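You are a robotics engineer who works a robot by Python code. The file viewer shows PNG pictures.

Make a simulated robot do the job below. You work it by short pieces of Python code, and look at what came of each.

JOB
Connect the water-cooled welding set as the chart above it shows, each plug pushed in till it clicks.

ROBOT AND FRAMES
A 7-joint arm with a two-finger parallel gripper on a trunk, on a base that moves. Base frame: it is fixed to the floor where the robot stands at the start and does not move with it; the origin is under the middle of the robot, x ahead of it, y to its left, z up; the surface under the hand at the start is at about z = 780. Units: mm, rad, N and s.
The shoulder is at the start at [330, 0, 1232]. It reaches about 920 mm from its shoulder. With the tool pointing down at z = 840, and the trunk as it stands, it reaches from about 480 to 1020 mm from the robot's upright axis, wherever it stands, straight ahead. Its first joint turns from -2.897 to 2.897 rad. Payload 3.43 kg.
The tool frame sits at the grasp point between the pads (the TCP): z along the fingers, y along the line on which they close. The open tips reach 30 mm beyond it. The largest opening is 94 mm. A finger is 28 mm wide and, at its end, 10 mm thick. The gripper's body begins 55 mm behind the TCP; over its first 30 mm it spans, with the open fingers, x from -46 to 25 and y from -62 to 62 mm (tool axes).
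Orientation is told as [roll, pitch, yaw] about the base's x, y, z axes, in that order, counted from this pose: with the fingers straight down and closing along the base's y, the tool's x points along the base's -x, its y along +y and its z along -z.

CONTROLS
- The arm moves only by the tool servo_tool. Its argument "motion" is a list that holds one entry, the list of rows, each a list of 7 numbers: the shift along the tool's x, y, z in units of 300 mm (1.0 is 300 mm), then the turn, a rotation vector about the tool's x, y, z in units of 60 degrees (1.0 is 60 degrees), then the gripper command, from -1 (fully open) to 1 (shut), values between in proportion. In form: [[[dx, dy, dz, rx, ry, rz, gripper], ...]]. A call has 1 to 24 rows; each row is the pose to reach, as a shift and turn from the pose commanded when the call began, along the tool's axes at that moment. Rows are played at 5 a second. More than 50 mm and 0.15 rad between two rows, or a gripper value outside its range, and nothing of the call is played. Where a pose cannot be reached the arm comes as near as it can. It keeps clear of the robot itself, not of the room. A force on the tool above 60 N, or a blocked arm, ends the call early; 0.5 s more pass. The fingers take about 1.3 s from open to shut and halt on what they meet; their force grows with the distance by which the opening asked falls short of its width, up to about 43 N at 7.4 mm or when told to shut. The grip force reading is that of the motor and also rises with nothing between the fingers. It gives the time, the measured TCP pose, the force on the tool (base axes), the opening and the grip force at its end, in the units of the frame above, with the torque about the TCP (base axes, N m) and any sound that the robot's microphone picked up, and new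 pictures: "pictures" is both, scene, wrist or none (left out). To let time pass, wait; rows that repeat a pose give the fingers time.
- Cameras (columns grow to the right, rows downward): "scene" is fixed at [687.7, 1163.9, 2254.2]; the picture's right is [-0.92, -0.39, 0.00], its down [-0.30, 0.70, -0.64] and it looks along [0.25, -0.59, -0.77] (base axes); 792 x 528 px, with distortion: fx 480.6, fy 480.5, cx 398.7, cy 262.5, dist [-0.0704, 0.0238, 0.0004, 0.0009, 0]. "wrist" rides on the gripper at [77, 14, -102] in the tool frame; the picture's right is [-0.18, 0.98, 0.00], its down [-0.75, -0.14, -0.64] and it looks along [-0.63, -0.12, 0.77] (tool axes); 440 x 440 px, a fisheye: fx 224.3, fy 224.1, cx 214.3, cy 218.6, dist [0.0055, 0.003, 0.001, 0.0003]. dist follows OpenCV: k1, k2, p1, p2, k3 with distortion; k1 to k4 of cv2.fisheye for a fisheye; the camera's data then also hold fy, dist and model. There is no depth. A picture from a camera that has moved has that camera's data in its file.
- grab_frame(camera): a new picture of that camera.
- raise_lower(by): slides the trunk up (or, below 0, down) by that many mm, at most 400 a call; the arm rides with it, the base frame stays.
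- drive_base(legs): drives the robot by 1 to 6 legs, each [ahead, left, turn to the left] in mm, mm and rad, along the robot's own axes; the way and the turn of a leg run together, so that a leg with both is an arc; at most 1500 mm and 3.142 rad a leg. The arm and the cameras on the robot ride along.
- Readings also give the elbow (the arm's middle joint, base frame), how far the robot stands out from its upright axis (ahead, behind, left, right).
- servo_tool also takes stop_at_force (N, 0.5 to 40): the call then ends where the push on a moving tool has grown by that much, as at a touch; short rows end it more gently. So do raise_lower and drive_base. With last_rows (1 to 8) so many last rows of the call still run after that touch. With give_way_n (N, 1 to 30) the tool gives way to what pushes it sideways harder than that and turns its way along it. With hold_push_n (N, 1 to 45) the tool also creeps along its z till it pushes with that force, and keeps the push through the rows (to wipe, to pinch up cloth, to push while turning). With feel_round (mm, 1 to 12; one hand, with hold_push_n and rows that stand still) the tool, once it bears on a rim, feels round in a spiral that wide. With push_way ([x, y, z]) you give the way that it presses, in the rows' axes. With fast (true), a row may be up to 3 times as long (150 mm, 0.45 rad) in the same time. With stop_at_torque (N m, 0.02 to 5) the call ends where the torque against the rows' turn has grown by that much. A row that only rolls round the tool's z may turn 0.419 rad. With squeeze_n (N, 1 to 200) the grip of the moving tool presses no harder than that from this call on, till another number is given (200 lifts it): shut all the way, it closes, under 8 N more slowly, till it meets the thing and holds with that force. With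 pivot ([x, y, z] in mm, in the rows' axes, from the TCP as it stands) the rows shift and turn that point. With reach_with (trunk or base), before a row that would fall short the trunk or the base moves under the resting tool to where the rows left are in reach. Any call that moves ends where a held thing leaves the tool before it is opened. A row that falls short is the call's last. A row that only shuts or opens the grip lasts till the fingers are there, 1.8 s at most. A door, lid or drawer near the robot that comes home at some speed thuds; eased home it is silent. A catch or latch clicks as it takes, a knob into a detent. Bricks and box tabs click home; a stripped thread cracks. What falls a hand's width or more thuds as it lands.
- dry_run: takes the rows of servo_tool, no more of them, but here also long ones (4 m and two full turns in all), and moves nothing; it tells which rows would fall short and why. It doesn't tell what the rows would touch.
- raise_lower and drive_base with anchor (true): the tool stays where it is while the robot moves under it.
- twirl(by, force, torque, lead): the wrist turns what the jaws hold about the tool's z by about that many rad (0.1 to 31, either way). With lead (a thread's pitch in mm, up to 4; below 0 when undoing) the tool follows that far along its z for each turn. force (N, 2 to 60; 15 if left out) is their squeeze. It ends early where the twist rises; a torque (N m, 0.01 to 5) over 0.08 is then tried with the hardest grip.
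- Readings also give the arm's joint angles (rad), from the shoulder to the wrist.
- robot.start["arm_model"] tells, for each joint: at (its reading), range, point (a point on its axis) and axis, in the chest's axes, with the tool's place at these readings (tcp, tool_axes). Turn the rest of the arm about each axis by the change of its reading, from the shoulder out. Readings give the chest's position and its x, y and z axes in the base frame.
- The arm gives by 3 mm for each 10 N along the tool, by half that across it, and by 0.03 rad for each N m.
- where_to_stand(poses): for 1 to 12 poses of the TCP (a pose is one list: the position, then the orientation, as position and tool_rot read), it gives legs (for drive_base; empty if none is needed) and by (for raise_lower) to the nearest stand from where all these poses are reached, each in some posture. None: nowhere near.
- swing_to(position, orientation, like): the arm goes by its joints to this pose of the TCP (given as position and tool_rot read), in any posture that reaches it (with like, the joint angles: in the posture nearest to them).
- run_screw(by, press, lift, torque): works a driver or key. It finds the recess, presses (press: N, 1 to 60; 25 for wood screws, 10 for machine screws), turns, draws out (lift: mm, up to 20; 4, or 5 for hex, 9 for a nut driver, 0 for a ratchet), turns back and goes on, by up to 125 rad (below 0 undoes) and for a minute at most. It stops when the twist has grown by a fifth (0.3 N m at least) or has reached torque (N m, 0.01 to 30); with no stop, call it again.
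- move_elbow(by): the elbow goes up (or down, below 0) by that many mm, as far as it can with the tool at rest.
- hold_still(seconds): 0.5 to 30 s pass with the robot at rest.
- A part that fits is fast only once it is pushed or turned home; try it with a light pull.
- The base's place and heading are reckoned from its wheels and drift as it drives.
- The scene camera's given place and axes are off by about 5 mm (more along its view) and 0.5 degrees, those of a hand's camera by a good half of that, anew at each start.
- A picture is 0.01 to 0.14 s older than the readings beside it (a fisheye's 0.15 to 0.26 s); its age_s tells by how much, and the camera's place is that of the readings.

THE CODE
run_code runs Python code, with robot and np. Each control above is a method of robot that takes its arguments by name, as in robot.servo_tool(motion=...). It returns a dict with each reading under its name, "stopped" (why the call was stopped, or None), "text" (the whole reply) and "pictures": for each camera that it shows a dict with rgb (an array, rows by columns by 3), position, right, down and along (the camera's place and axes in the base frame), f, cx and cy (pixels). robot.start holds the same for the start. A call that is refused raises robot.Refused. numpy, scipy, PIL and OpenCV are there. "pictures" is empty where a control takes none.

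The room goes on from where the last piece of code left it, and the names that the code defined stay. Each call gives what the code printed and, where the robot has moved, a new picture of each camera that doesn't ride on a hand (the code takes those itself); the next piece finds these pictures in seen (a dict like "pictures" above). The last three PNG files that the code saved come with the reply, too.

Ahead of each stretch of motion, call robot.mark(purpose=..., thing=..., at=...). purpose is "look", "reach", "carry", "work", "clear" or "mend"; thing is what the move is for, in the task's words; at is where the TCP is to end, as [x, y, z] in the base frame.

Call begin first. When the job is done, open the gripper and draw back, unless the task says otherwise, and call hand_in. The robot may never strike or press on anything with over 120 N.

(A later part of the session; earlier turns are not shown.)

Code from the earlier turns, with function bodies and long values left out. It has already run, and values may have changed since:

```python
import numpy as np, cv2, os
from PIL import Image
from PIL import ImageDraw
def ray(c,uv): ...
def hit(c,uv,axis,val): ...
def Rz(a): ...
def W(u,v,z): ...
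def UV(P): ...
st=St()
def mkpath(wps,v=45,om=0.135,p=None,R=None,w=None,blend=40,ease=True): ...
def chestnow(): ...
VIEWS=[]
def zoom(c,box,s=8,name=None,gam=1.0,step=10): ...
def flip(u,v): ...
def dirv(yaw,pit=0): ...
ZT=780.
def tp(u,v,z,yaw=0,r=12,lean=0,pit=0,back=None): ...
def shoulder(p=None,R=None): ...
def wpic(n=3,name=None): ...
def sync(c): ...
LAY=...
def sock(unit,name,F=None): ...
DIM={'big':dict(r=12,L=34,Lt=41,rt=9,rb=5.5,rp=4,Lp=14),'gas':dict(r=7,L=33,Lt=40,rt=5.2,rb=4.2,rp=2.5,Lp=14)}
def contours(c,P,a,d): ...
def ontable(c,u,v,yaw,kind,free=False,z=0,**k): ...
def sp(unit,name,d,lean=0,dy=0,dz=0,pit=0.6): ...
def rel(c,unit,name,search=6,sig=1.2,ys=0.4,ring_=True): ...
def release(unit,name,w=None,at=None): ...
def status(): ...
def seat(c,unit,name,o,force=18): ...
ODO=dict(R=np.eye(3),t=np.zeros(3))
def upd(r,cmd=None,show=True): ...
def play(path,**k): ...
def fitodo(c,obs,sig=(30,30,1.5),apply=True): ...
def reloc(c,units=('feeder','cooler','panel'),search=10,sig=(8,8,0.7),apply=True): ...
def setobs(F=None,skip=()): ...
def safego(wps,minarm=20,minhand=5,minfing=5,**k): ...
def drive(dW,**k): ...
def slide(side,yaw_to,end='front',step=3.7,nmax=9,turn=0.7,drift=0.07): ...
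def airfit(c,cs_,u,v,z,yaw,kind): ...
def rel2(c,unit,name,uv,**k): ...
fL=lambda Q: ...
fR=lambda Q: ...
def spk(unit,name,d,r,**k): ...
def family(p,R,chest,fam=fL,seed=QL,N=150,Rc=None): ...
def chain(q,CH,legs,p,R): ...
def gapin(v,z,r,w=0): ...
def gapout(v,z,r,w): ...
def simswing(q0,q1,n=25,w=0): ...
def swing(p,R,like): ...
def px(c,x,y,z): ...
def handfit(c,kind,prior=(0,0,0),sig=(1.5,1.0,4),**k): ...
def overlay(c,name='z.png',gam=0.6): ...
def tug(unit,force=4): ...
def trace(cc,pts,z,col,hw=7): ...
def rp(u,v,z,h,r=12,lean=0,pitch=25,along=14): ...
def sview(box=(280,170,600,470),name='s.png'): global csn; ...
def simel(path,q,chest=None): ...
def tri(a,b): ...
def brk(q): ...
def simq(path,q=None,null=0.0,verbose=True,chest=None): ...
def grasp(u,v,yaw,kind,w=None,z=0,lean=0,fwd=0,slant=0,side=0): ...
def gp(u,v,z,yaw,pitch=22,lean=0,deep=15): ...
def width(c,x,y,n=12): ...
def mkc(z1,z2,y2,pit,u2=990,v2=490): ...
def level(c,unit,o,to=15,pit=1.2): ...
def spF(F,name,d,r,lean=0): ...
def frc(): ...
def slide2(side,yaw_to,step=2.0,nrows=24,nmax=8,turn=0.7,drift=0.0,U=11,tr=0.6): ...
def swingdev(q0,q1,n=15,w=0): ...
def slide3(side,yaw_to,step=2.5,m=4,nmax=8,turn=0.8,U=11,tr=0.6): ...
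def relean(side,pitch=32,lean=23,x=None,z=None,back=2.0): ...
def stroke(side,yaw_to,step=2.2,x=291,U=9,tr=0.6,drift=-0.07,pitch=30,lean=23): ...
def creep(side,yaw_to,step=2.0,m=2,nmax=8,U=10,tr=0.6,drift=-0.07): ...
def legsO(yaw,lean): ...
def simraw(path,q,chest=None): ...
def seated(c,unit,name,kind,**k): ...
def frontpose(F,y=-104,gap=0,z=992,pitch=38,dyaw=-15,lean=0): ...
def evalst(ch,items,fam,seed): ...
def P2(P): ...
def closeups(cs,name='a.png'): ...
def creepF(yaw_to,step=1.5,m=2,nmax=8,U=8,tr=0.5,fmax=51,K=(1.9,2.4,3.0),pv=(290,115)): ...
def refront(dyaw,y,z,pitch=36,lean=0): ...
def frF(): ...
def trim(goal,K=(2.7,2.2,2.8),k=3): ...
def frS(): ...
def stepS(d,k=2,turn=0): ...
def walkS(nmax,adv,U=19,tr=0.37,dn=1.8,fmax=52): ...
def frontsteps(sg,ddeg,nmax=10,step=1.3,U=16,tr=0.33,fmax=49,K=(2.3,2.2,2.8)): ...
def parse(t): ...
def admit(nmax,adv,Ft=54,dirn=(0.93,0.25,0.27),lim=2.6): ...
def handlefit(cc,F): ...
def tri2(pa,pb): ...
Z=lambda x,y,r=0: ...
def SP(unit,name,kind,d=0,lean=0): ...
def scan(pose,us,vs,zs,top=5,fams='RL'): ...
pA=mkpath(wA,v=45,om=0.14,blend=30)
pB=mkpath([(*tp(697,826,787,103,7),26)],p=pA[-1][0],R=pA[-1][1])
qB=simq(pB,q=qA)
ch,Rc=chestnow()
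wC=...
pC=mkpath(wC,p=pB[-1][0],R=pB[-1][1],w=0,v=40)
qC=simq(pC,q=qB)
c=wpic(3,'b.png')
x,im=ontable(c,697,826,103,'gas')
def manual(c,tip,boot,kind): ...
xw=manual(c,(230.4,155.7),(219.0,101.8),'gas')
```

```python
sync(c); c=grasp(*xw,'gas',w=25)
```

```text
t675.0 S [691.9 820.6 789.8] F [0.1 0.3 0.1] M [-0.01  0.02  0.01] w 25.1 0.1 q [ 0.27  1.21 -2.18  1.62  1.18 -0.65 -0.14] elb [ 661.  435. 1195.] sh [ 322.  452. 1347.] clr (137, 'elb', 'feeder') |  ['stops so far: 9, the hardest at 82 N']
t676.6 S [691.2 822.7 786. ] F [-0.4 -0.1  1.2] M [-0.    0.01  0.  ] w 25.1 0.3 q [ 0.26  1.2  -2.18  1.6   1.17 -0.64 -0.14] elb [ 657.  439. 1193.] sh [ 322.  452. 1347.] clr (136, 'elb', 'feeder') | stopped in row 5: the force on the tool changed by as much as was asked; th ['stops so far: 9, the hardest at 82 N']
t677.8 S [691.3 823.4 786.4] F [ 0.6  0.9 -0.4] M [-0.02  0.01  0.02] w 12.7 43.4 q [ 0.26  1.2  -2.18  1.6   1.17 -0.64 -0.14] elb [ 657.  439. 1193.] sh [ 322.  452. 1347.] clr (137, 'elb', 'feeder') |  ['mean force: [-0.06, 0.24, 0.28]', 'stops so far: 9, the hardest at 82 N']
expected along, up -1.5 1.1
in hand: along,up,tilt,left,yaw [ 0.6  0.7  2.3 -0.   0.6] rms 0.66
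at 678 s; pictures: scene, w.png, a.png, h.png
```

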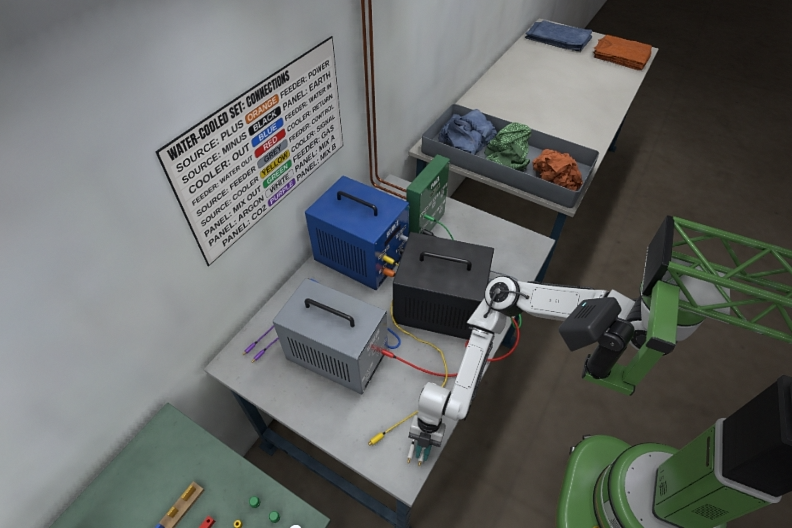

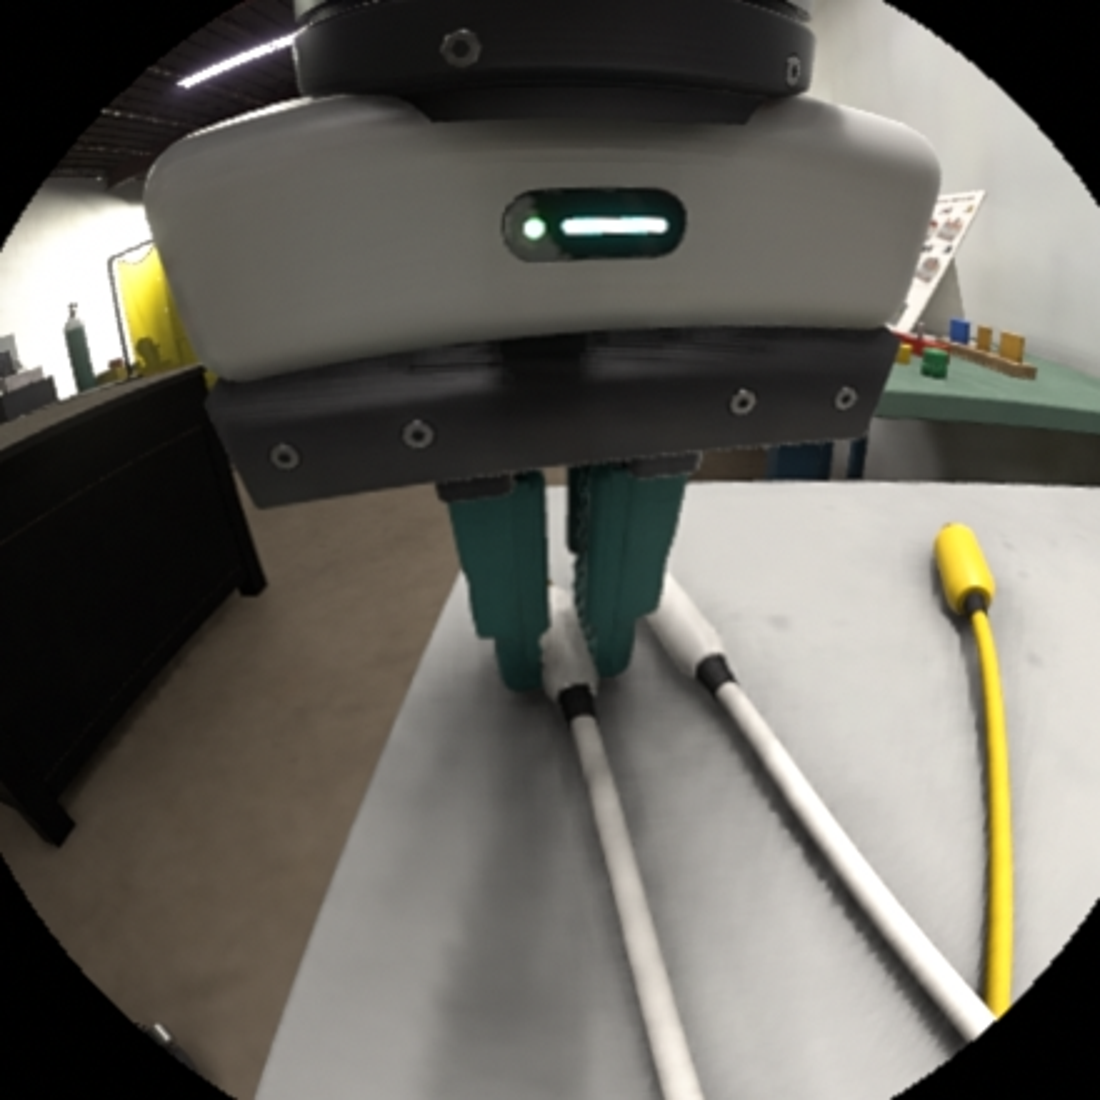

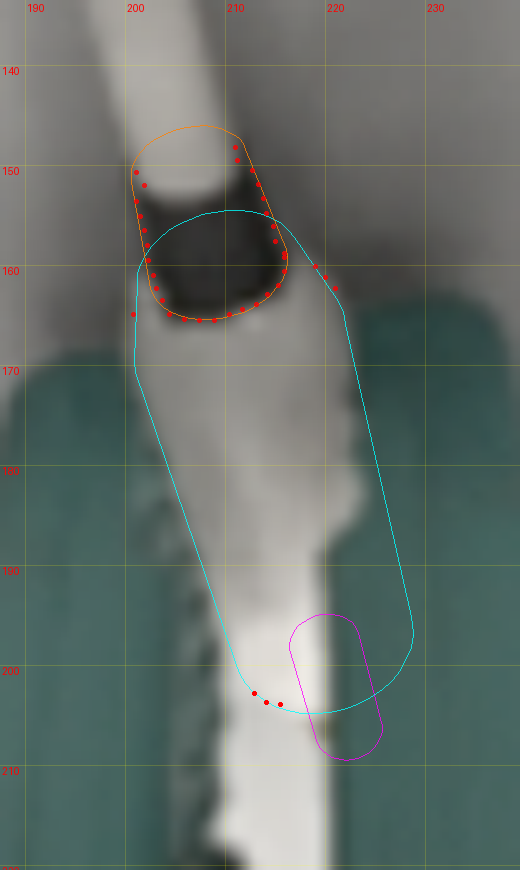

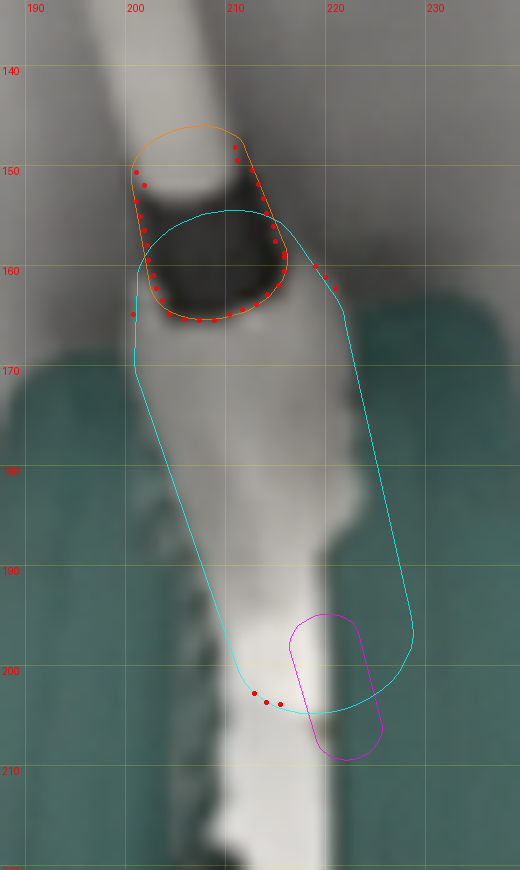

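```python
robot.mark(purpose='carry',thing='white lead to PANEL: ARGON',at=[float(x) for x in sp('panel','ARGON',20,10)[0]])
wC=[(*tp(697,815,860,102,7),0),(*tp(730,775,1100,95,7,pit=20),0),(*tp(742,745,1270,88,7,pit=40),0)]
pC=mkpath(wC,v=40)[:-1]; pC+=mkpath([(*tp(745,725,1345,85,7,pit=45),0)],p=pC[-1][0],R=pC[-1][1],w=0,v=20); simq(pC)
r=play(pC); c=wpic(1,'b.png'); sview((340,280,560,500),'s.png')
```

```text
18 rows; end q [ 1.02  1.61 -1.33  2.31  1.84 -0.55 -0.07] elb [ 584.  187. 1373.] arm (140, 'feeder', 'elb', 0) hand (176, 'cooler', 'body', 4) fing (212, 'cooler', 5) margin (0.25, 'j4', 15) err 0.0
t681.9 S [ 744.8  724.  1345.9] F [-0.7  0.1 -1.4] M [ 0.02 -0.01  0.  ] w 12.7 43.1 q [ 1.02  1.61 -1.32  2.32  1.82 -0.56 -0.06] elb [ 582.  185. 1371.] sh [ 322.  453. 1348.] clr (324, 'elb', 'fh') |  ['stops so far: 9, the hardest at 82 N']
at 683 s; pictures: scene, b.png, s.png
```

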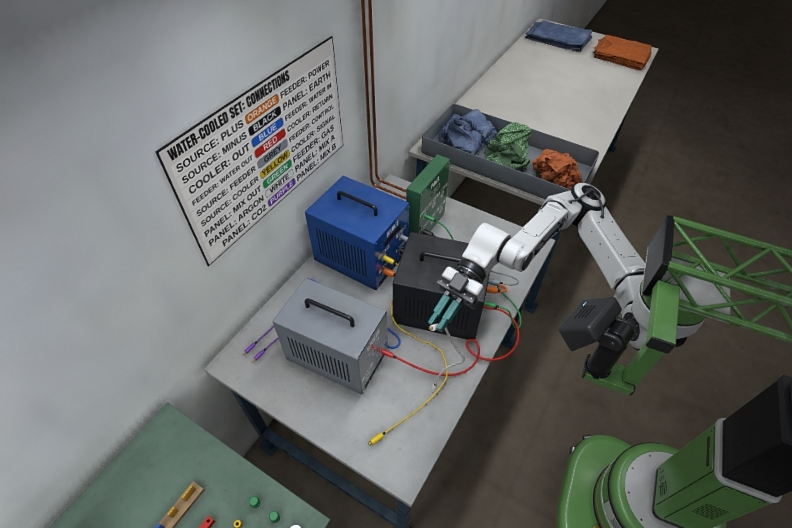

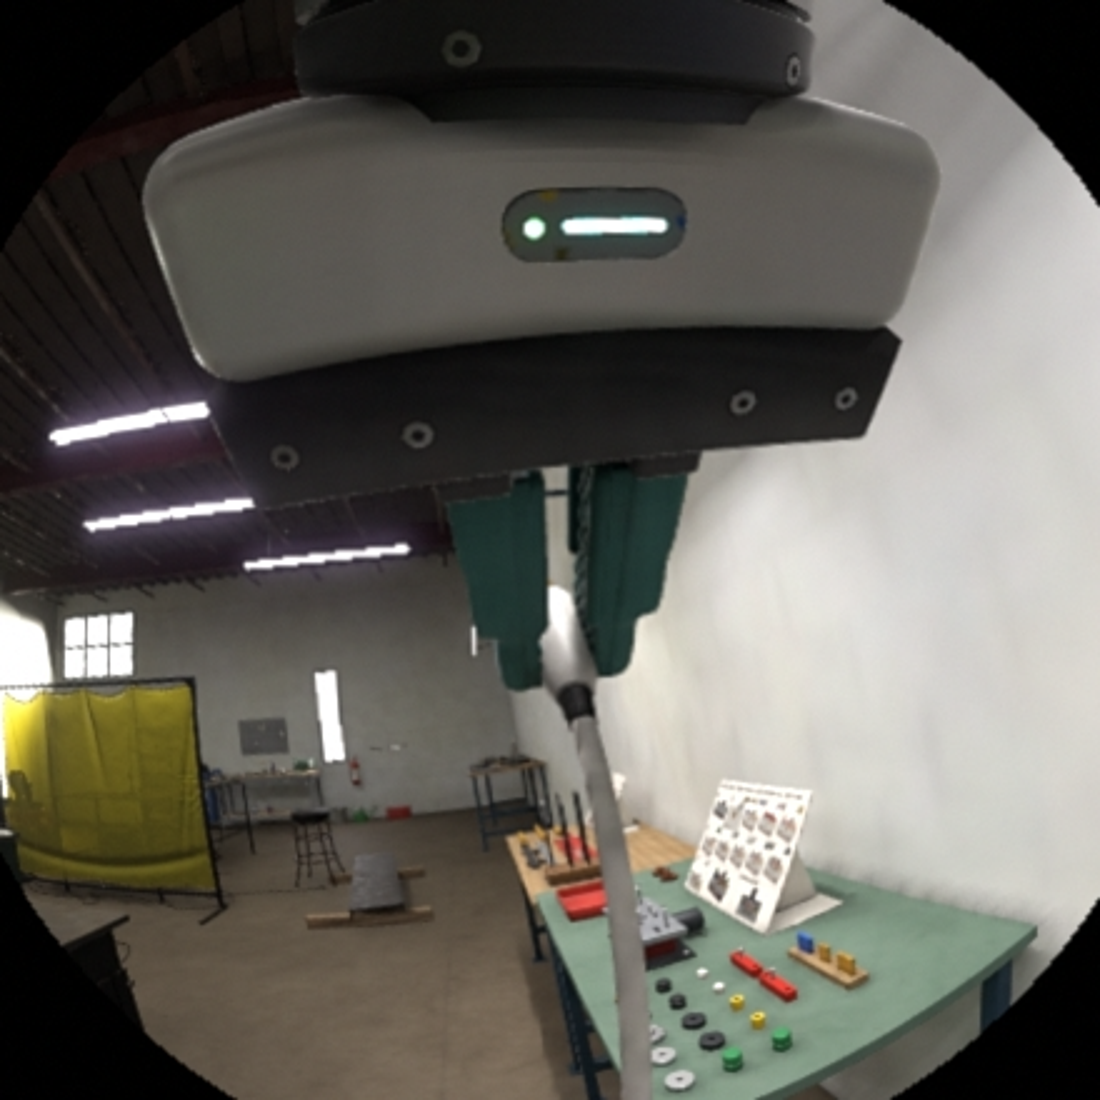

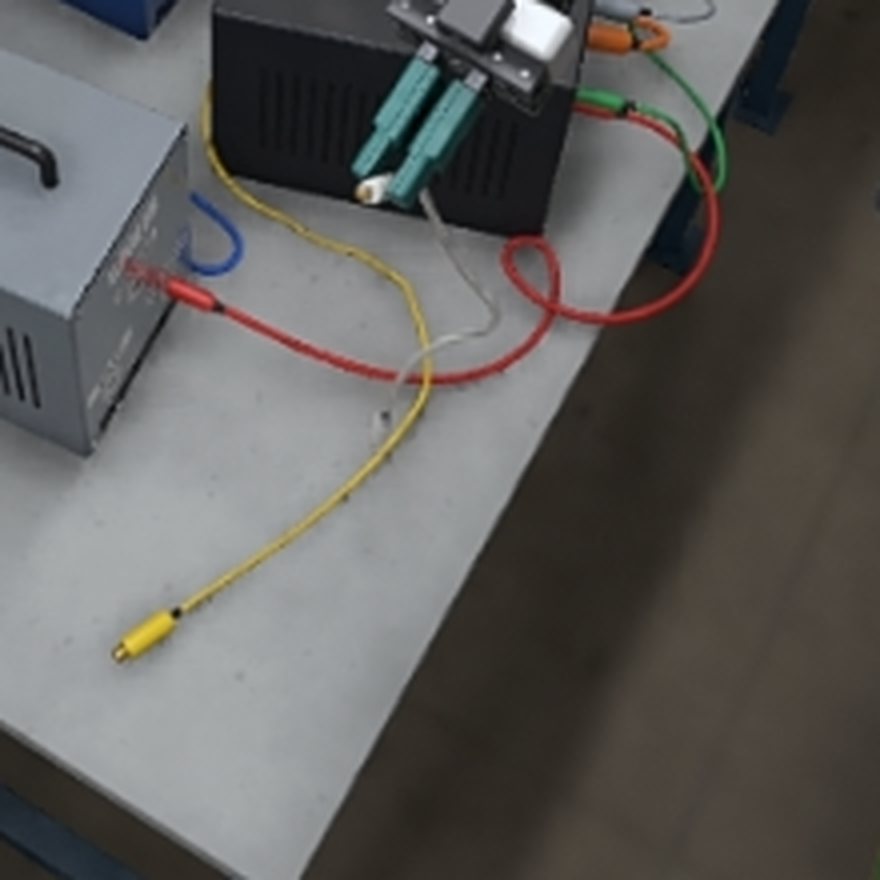

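```python
def drivevia(pts,**k):
    "shoulder way points in bench coordinates"
    Rb=ODO['R']@Rz(st.r['robot x, y, heading'][2]); cur=chestnow()[0].copy(); cur[2]=0; legs=[]
    for u,v in pts: P=W(u,v,0); d=Rb.T@(P-cur); legs.append([float(d[0]),float(d[1]),0.]); cur=P
    r=upd(robot.drive_base(legs=legs,**k)); print(np.round(legs).tolist(),r['robot x, y, heading']); return r
r=drivevia([(105,330),(105,-160),(450,-320)])
sview((400,170,620,390),'s.png')
```

```text
t691.6 S [ 869.8  -32.3 1347.4] F [-0.2  0.1 -0.9] M [-0.01 -0.    0.  ] w 12.7 42.8 q [ 1.02  1.61 -1.32  2.32  1.82 -0.56 -0.06] elb [ 715. -571. 1370.] sh [ 449. -310. 1348.] clr (420, 'wristax', 'panel') |  ['stops so far: 9, the hardest at 82 N']
[[-232.0, -92.0, 0.0], [-66.0, -486.0, 0.0], [320.0, -205.0, 0.0]] [83.3, -379.5, 0.014]
at 692 s; pictures: scene, s.png
```

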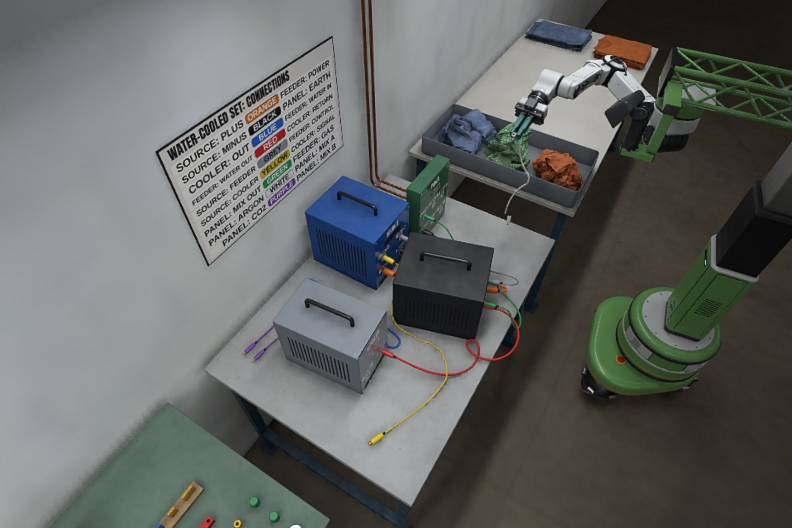

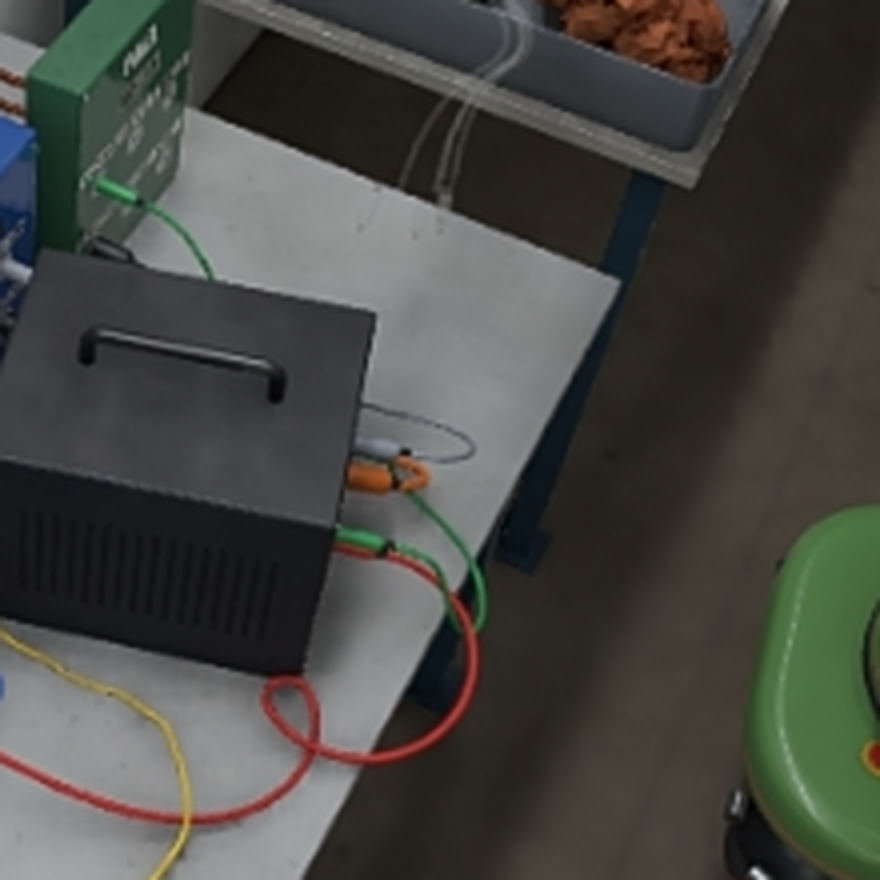

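```python
wD=[(*tp(850,-35,1250,86,7,pit=33),0),(*tp(930,-60,1130,55,7,pit=18),0),(*tp(1030,-60,950,12,7,lean=5,pit=3),0),(*sp('panel','ARGON',42,10,dy=-8,dz=6),0)]
pD=mkpath(wD,v=36); simq(pD); assert st.sim[0]>30 and st.sim[1]>15 and st.sim[3]<3 and st.sim[2]>0.05
r=play(pD+[pD[-1]]); c=wpic(3,'b.png'); reloc(c,('panel',),search=22); sview((400,170,620,390),'s.png')
```

```text
18 rows; end q [ 0.3   1.09 -1.79  1.21  0.86 -0.94  1.36] elb [ 777. -325. 1171.] arm (97, 'panel', 'wristax', 17) hand (34, 'pMIX OUT', 'body', 17) fing (47, 'panel', 17) margin (0.17, 'j4', 3) err 0.0
t699.9 S [1086.5  -38.5  842. ] F [-0.  -0.6  0.2] M [ 0.02 -0.02 -0.02] w 12.8 43.2 q [ 0.3   1.07 -1.76  1.2   0.83 -0.97  1.34] elb [ 775. -324. 1162.] sh [ 449. -311. 1347.] clr (97, 'wristax', 'panel') |  ['stops so far: 9, the hardest at 82 N']
no holes
at 700 s; pictures: scene, b.png, s.png
```

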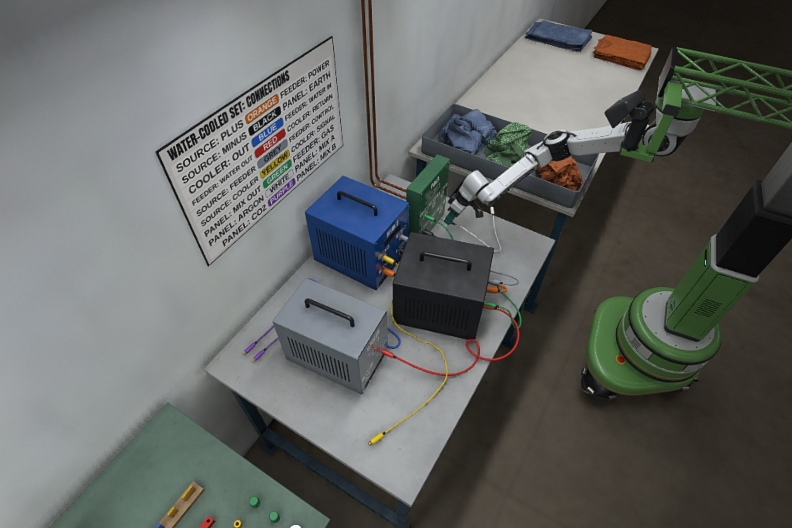

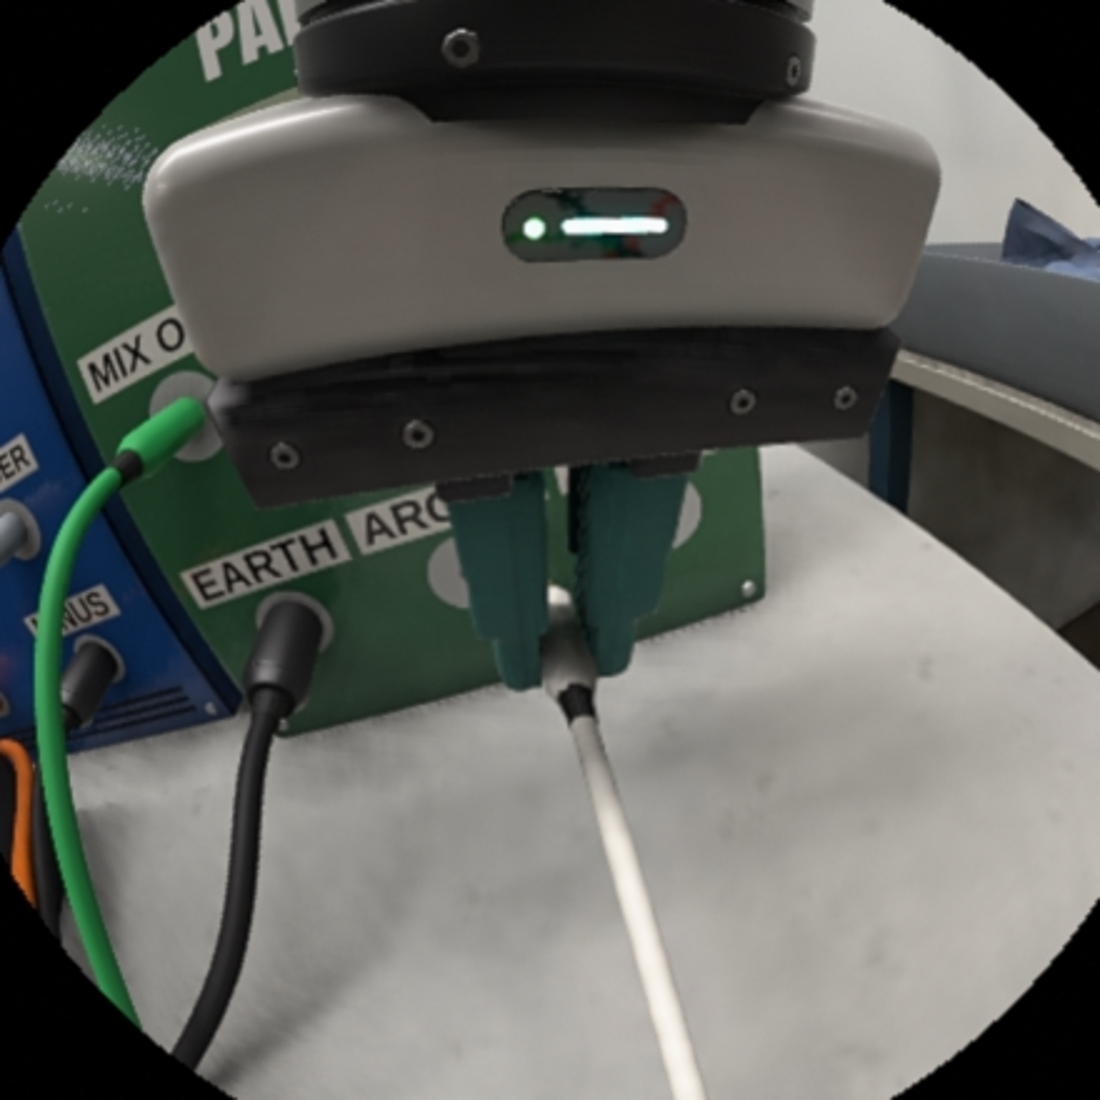

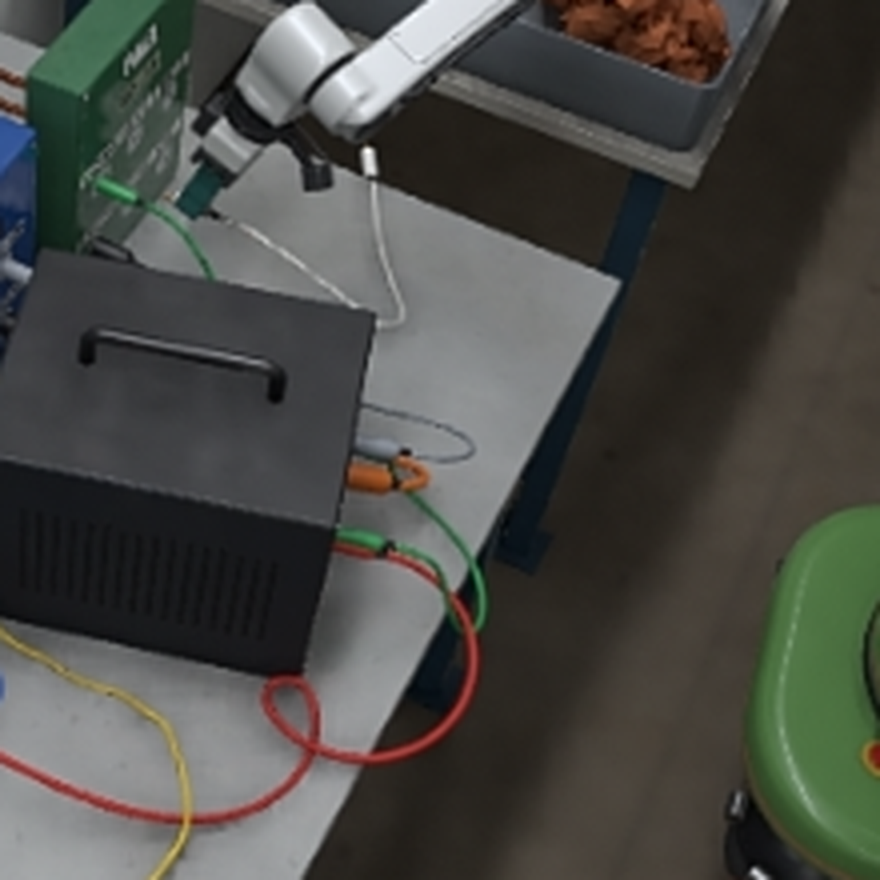

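```python
big=Image.fromarray((255*(c['rgb'][::-1,::-1]/255.)**0.7).astype(np.uint8)).crop((50,135,320,305)).resize((1890,1190),Image.BICUBIC); big.save('a.png')
cv=VIEWS[116]
for P in ((611,692),(803,655)):
    rr=ray(cv,flip(*P)[None])[0]; S=W(*sock('panel','ARGON')); a=dirv(0.1); X=cv['position']+rr*((S-cv['position'])@a)/(rr@a); print('screw',UV(X).round(1))
```

```text
screw [1128.2   80.1  791.3]
screw [1128.6 -140.1  790.6]
at 700 s; pictures: a.png
```

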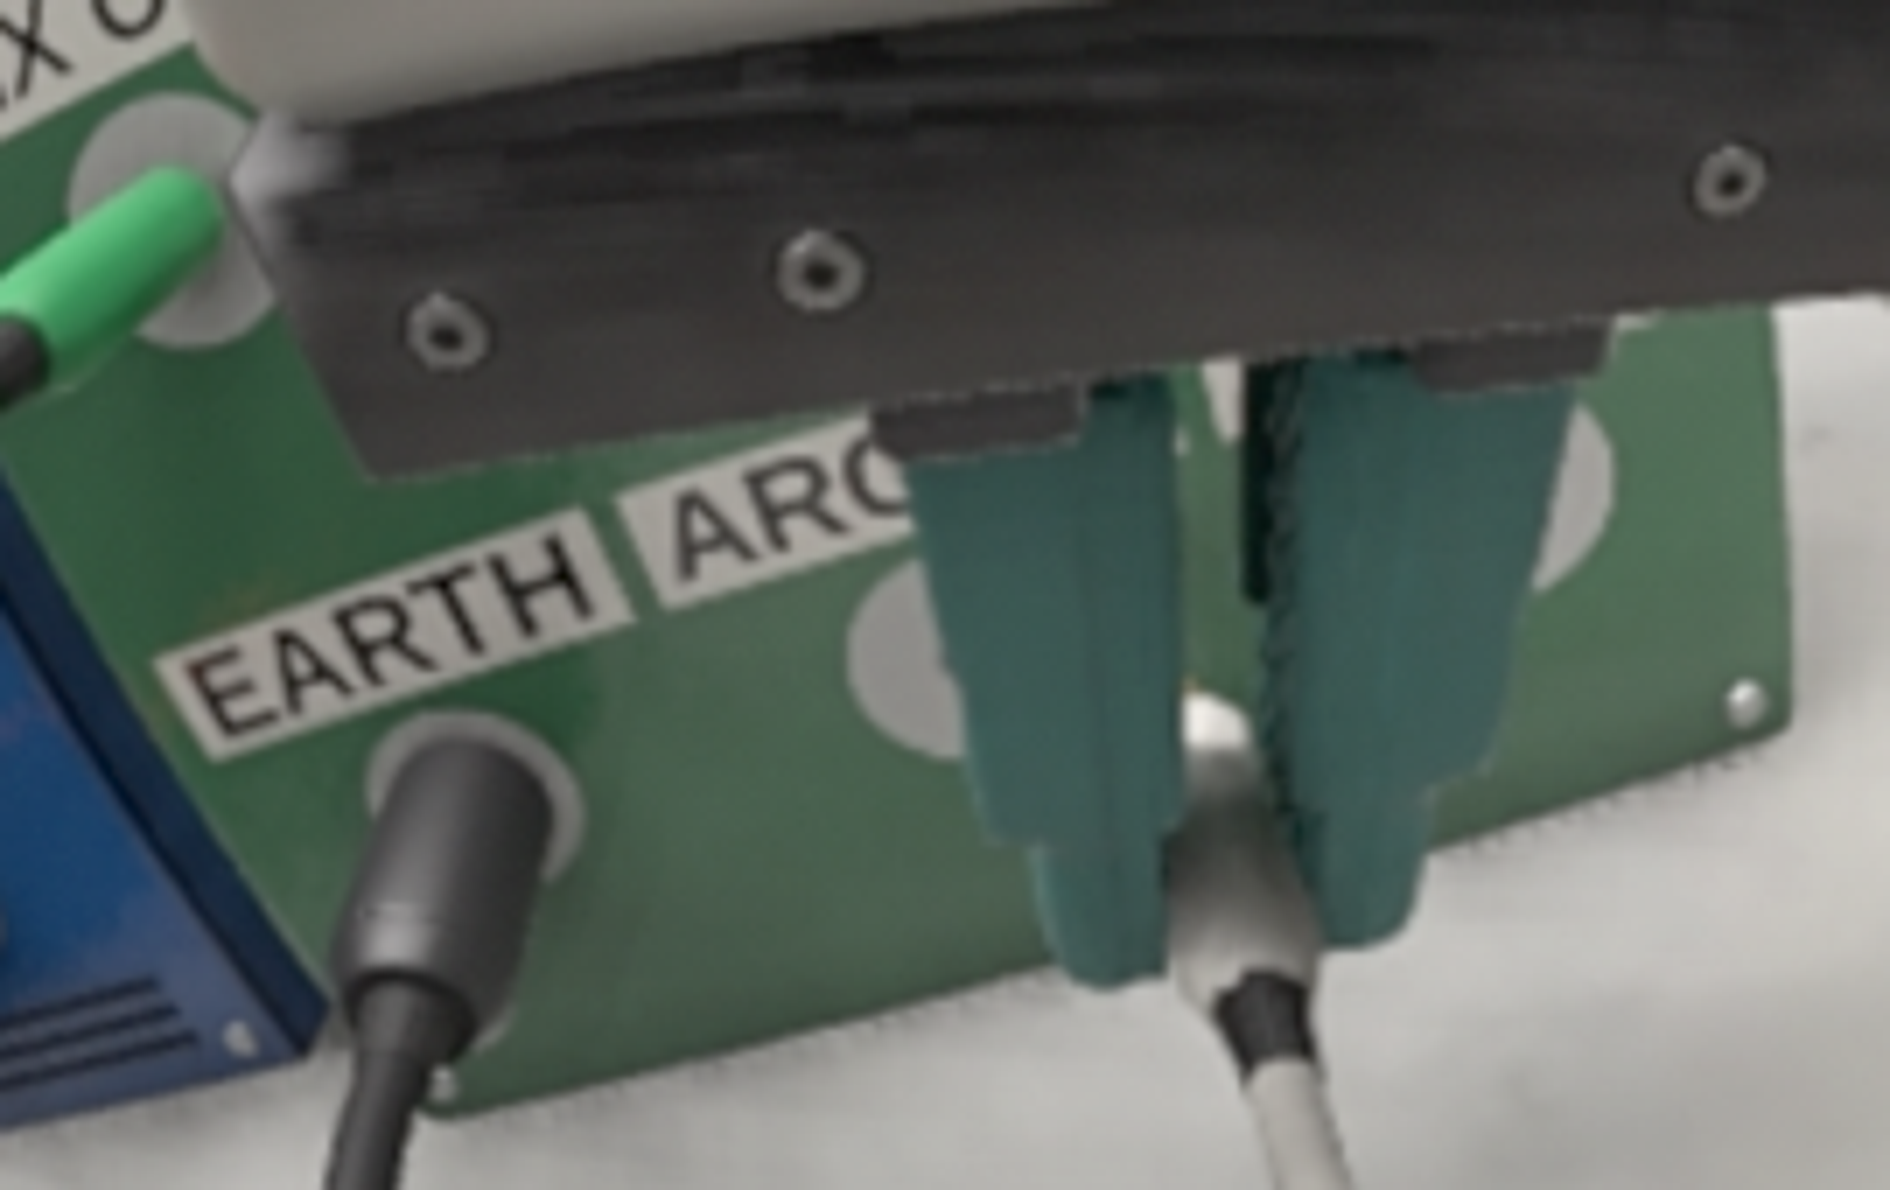

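```python
def Zp(x,y,x0=50,y0=135,s=7): return np.array([439-((x+.5)/s-.5+x0),439-((y+.5)/s-.5+y0)])
LAY['panel'].update(sL=(110,-49.5),sR=(-110,-49.5))
obs=[('panel','sL',Zp(440,1085)),('panel','sR',Zp(1745,703)),('panel','EARTH',Zp(476,800)),('panel','MIX OUT',Zp(183,220)),('panel','ARGON',Zp(960,656))]
x=fitodo(c,obs,sig=(30,30,1.2)); del LAY['panel']['sL'],LAY['panel']['sR']
st.hx,im=handfit(c,'gas',prior=(0.8,0.7,2),sig=(1.5,0.6,2)); im.save('h.png'); status()
```

```text
odo fix du,dv,deg,dz [  0.77 -14.24  -0.72   0.39] sd [0.67 1.4  0.33] chi 7.2 ['sL', 'sR', 'EARTH', 'MIX OUT', 'ARGON']
in hand: along,up,tilt,left,yaw [ 0.9  0.7  2.6 -0.2  0.5] rms 0.5
t699.9 S [1087.3  -54.6  842. ] F [-0.  -0.6  0.2] M [ 0.02 -0.02 -0.02] w 12.8 43.2 q [ 0.3   1.07 -1.76  1.2   0.83 -0.97  1.34] elb [ 772. -336. 1162.] sh [ 447. -318. 1347.] clr (97, 'wristax', 'panel') |  ['stops so far: 9, the hardest at 82 N']
at 700 s; pictures: a.png, h.png
```

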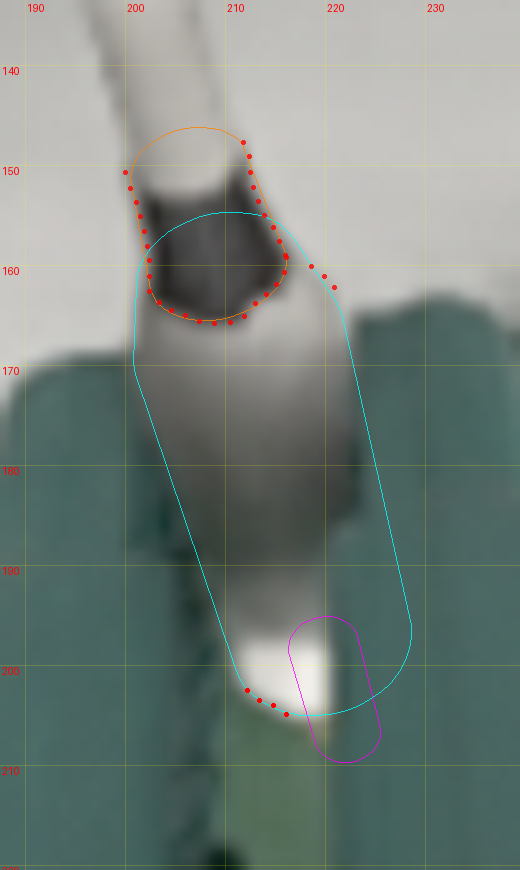

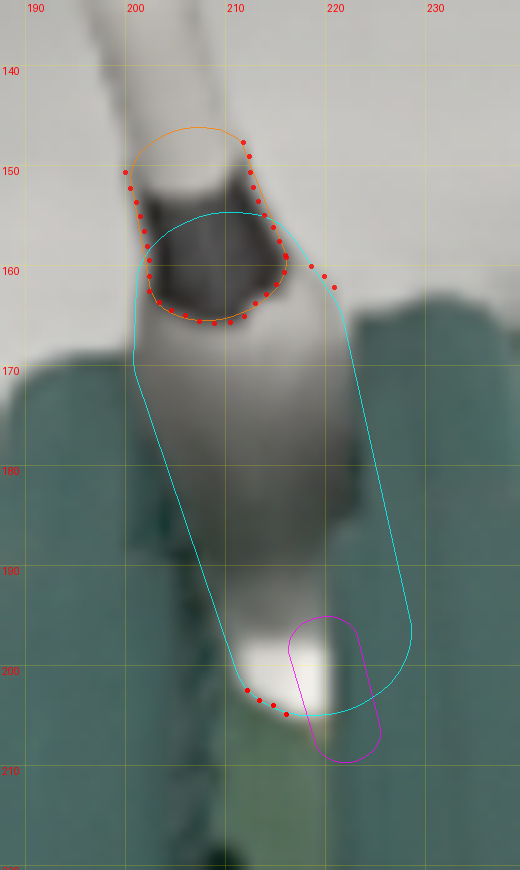

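```python
r=safego([(*sp('panel','ARGON',28,10,dz=2),0),(*sp('panel','ARGON',20,10,dz=2),0)],v=18,blend=6); 
c=wpic(3); o,F=rel(c,'panel','ARGON',search=7,sig=1.5,ys=0.4)
```

```text
2 rows; end q [ 0.16  1.09 -1.72  1.    0.94 -0.9   1.24] elb [ 775. -292. 1172.] arm (74, 'panel', 'wristax', 1) hand (22, 'pMIX OUT', 'body', 1) fing (26, 'panel', 1) margin (0.83, 'j3', 0) err 0.0
t701.4 S [1107.5  -32.5  839.5] F [-0.1  0.4  0. ] M [ 0.   -0.02  0.01] w 12.7 43.2 q [ 0.18  1.09 -1.73  1.02  0.94 -0.9   1.25] elb [ 774. -296. 1169.] sh [ 447. -318. 1346.] clr (75, 'wristax', 'panel') |  ['stops so far: 9, the hardest at 82 N']
rel: shoulder before, tip left, tip up [19.7 -1.1  2.2] yaw,pitch [-0.4  0.6] face [1127.   -30.2  839.1    0.1] ['CO2'] 3 edge pts, chi 1.6
at 702 s; pictures: scene, a.png
```

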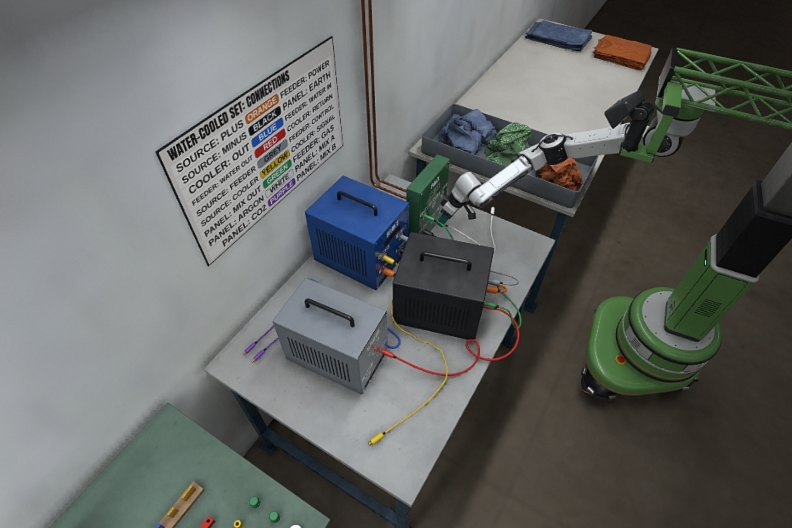

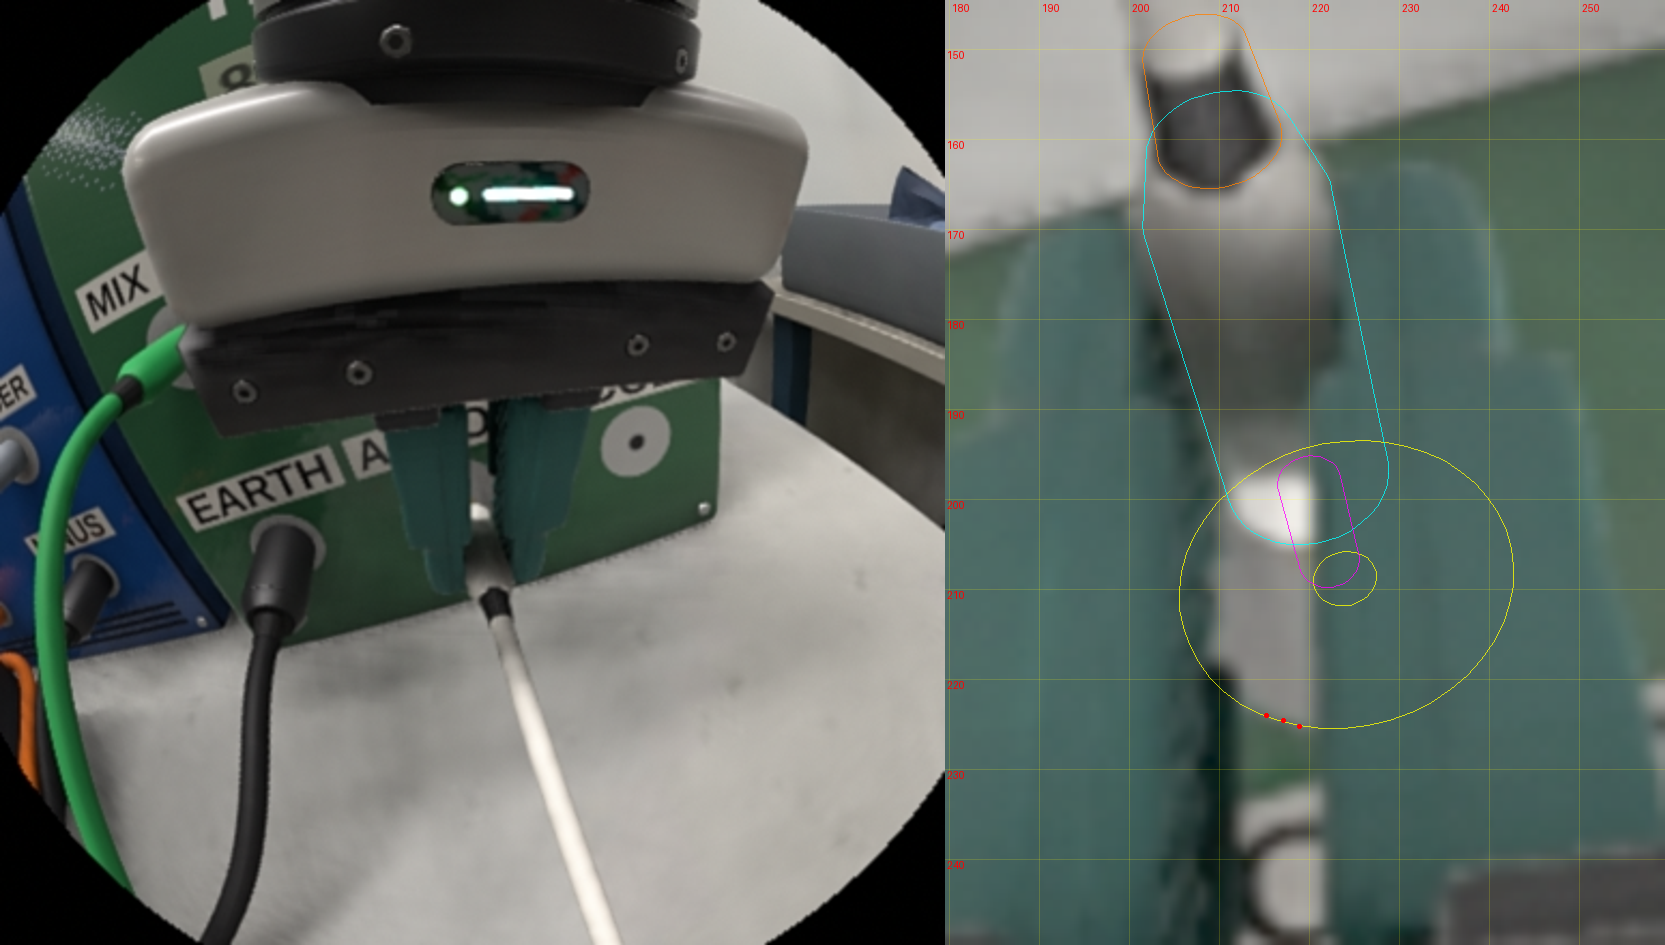

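```python
ok=seat(c,'panel','ARGON',o,force=20); print(ok)
if ok:
    release('panel','ARGON'); st.hx=np.zeros(5); st.held=0; setobs()
c=wpic(3,'b.png'); sview((430,170,570,310),'s.png')
```

```text
t703.7 S [1112.2  -28.8  837.9] F [-3.7 -1.3  0.2] M [-0.03  0.06 -0.01] w 12.7 42.8 q [ 0.14  1.1  -1.7   0.95  0.99 -0.9   1.19] elb [ 774. -282. 1174.] sh [ 447. -318. 1346.] clr (66, 'wristax', 'panel') | stopped in row 8: the force on the tool changed by as much as was asked; th ['stops so far: 9, the hardest at 82 N']
no snap
moment [ 0.01 -0.04  0.02]
rel: shoulder before, tip left, tip up [14.1  1.6 -0.2] yaw,pitch [ 0.1 -0.5] face [1127.8  -30.2  839.3    0. ] ['CO2'] 3 edge pts, chi 0.2
False
at 704 s; pictures: scene, a.png, b.png, s.png
```

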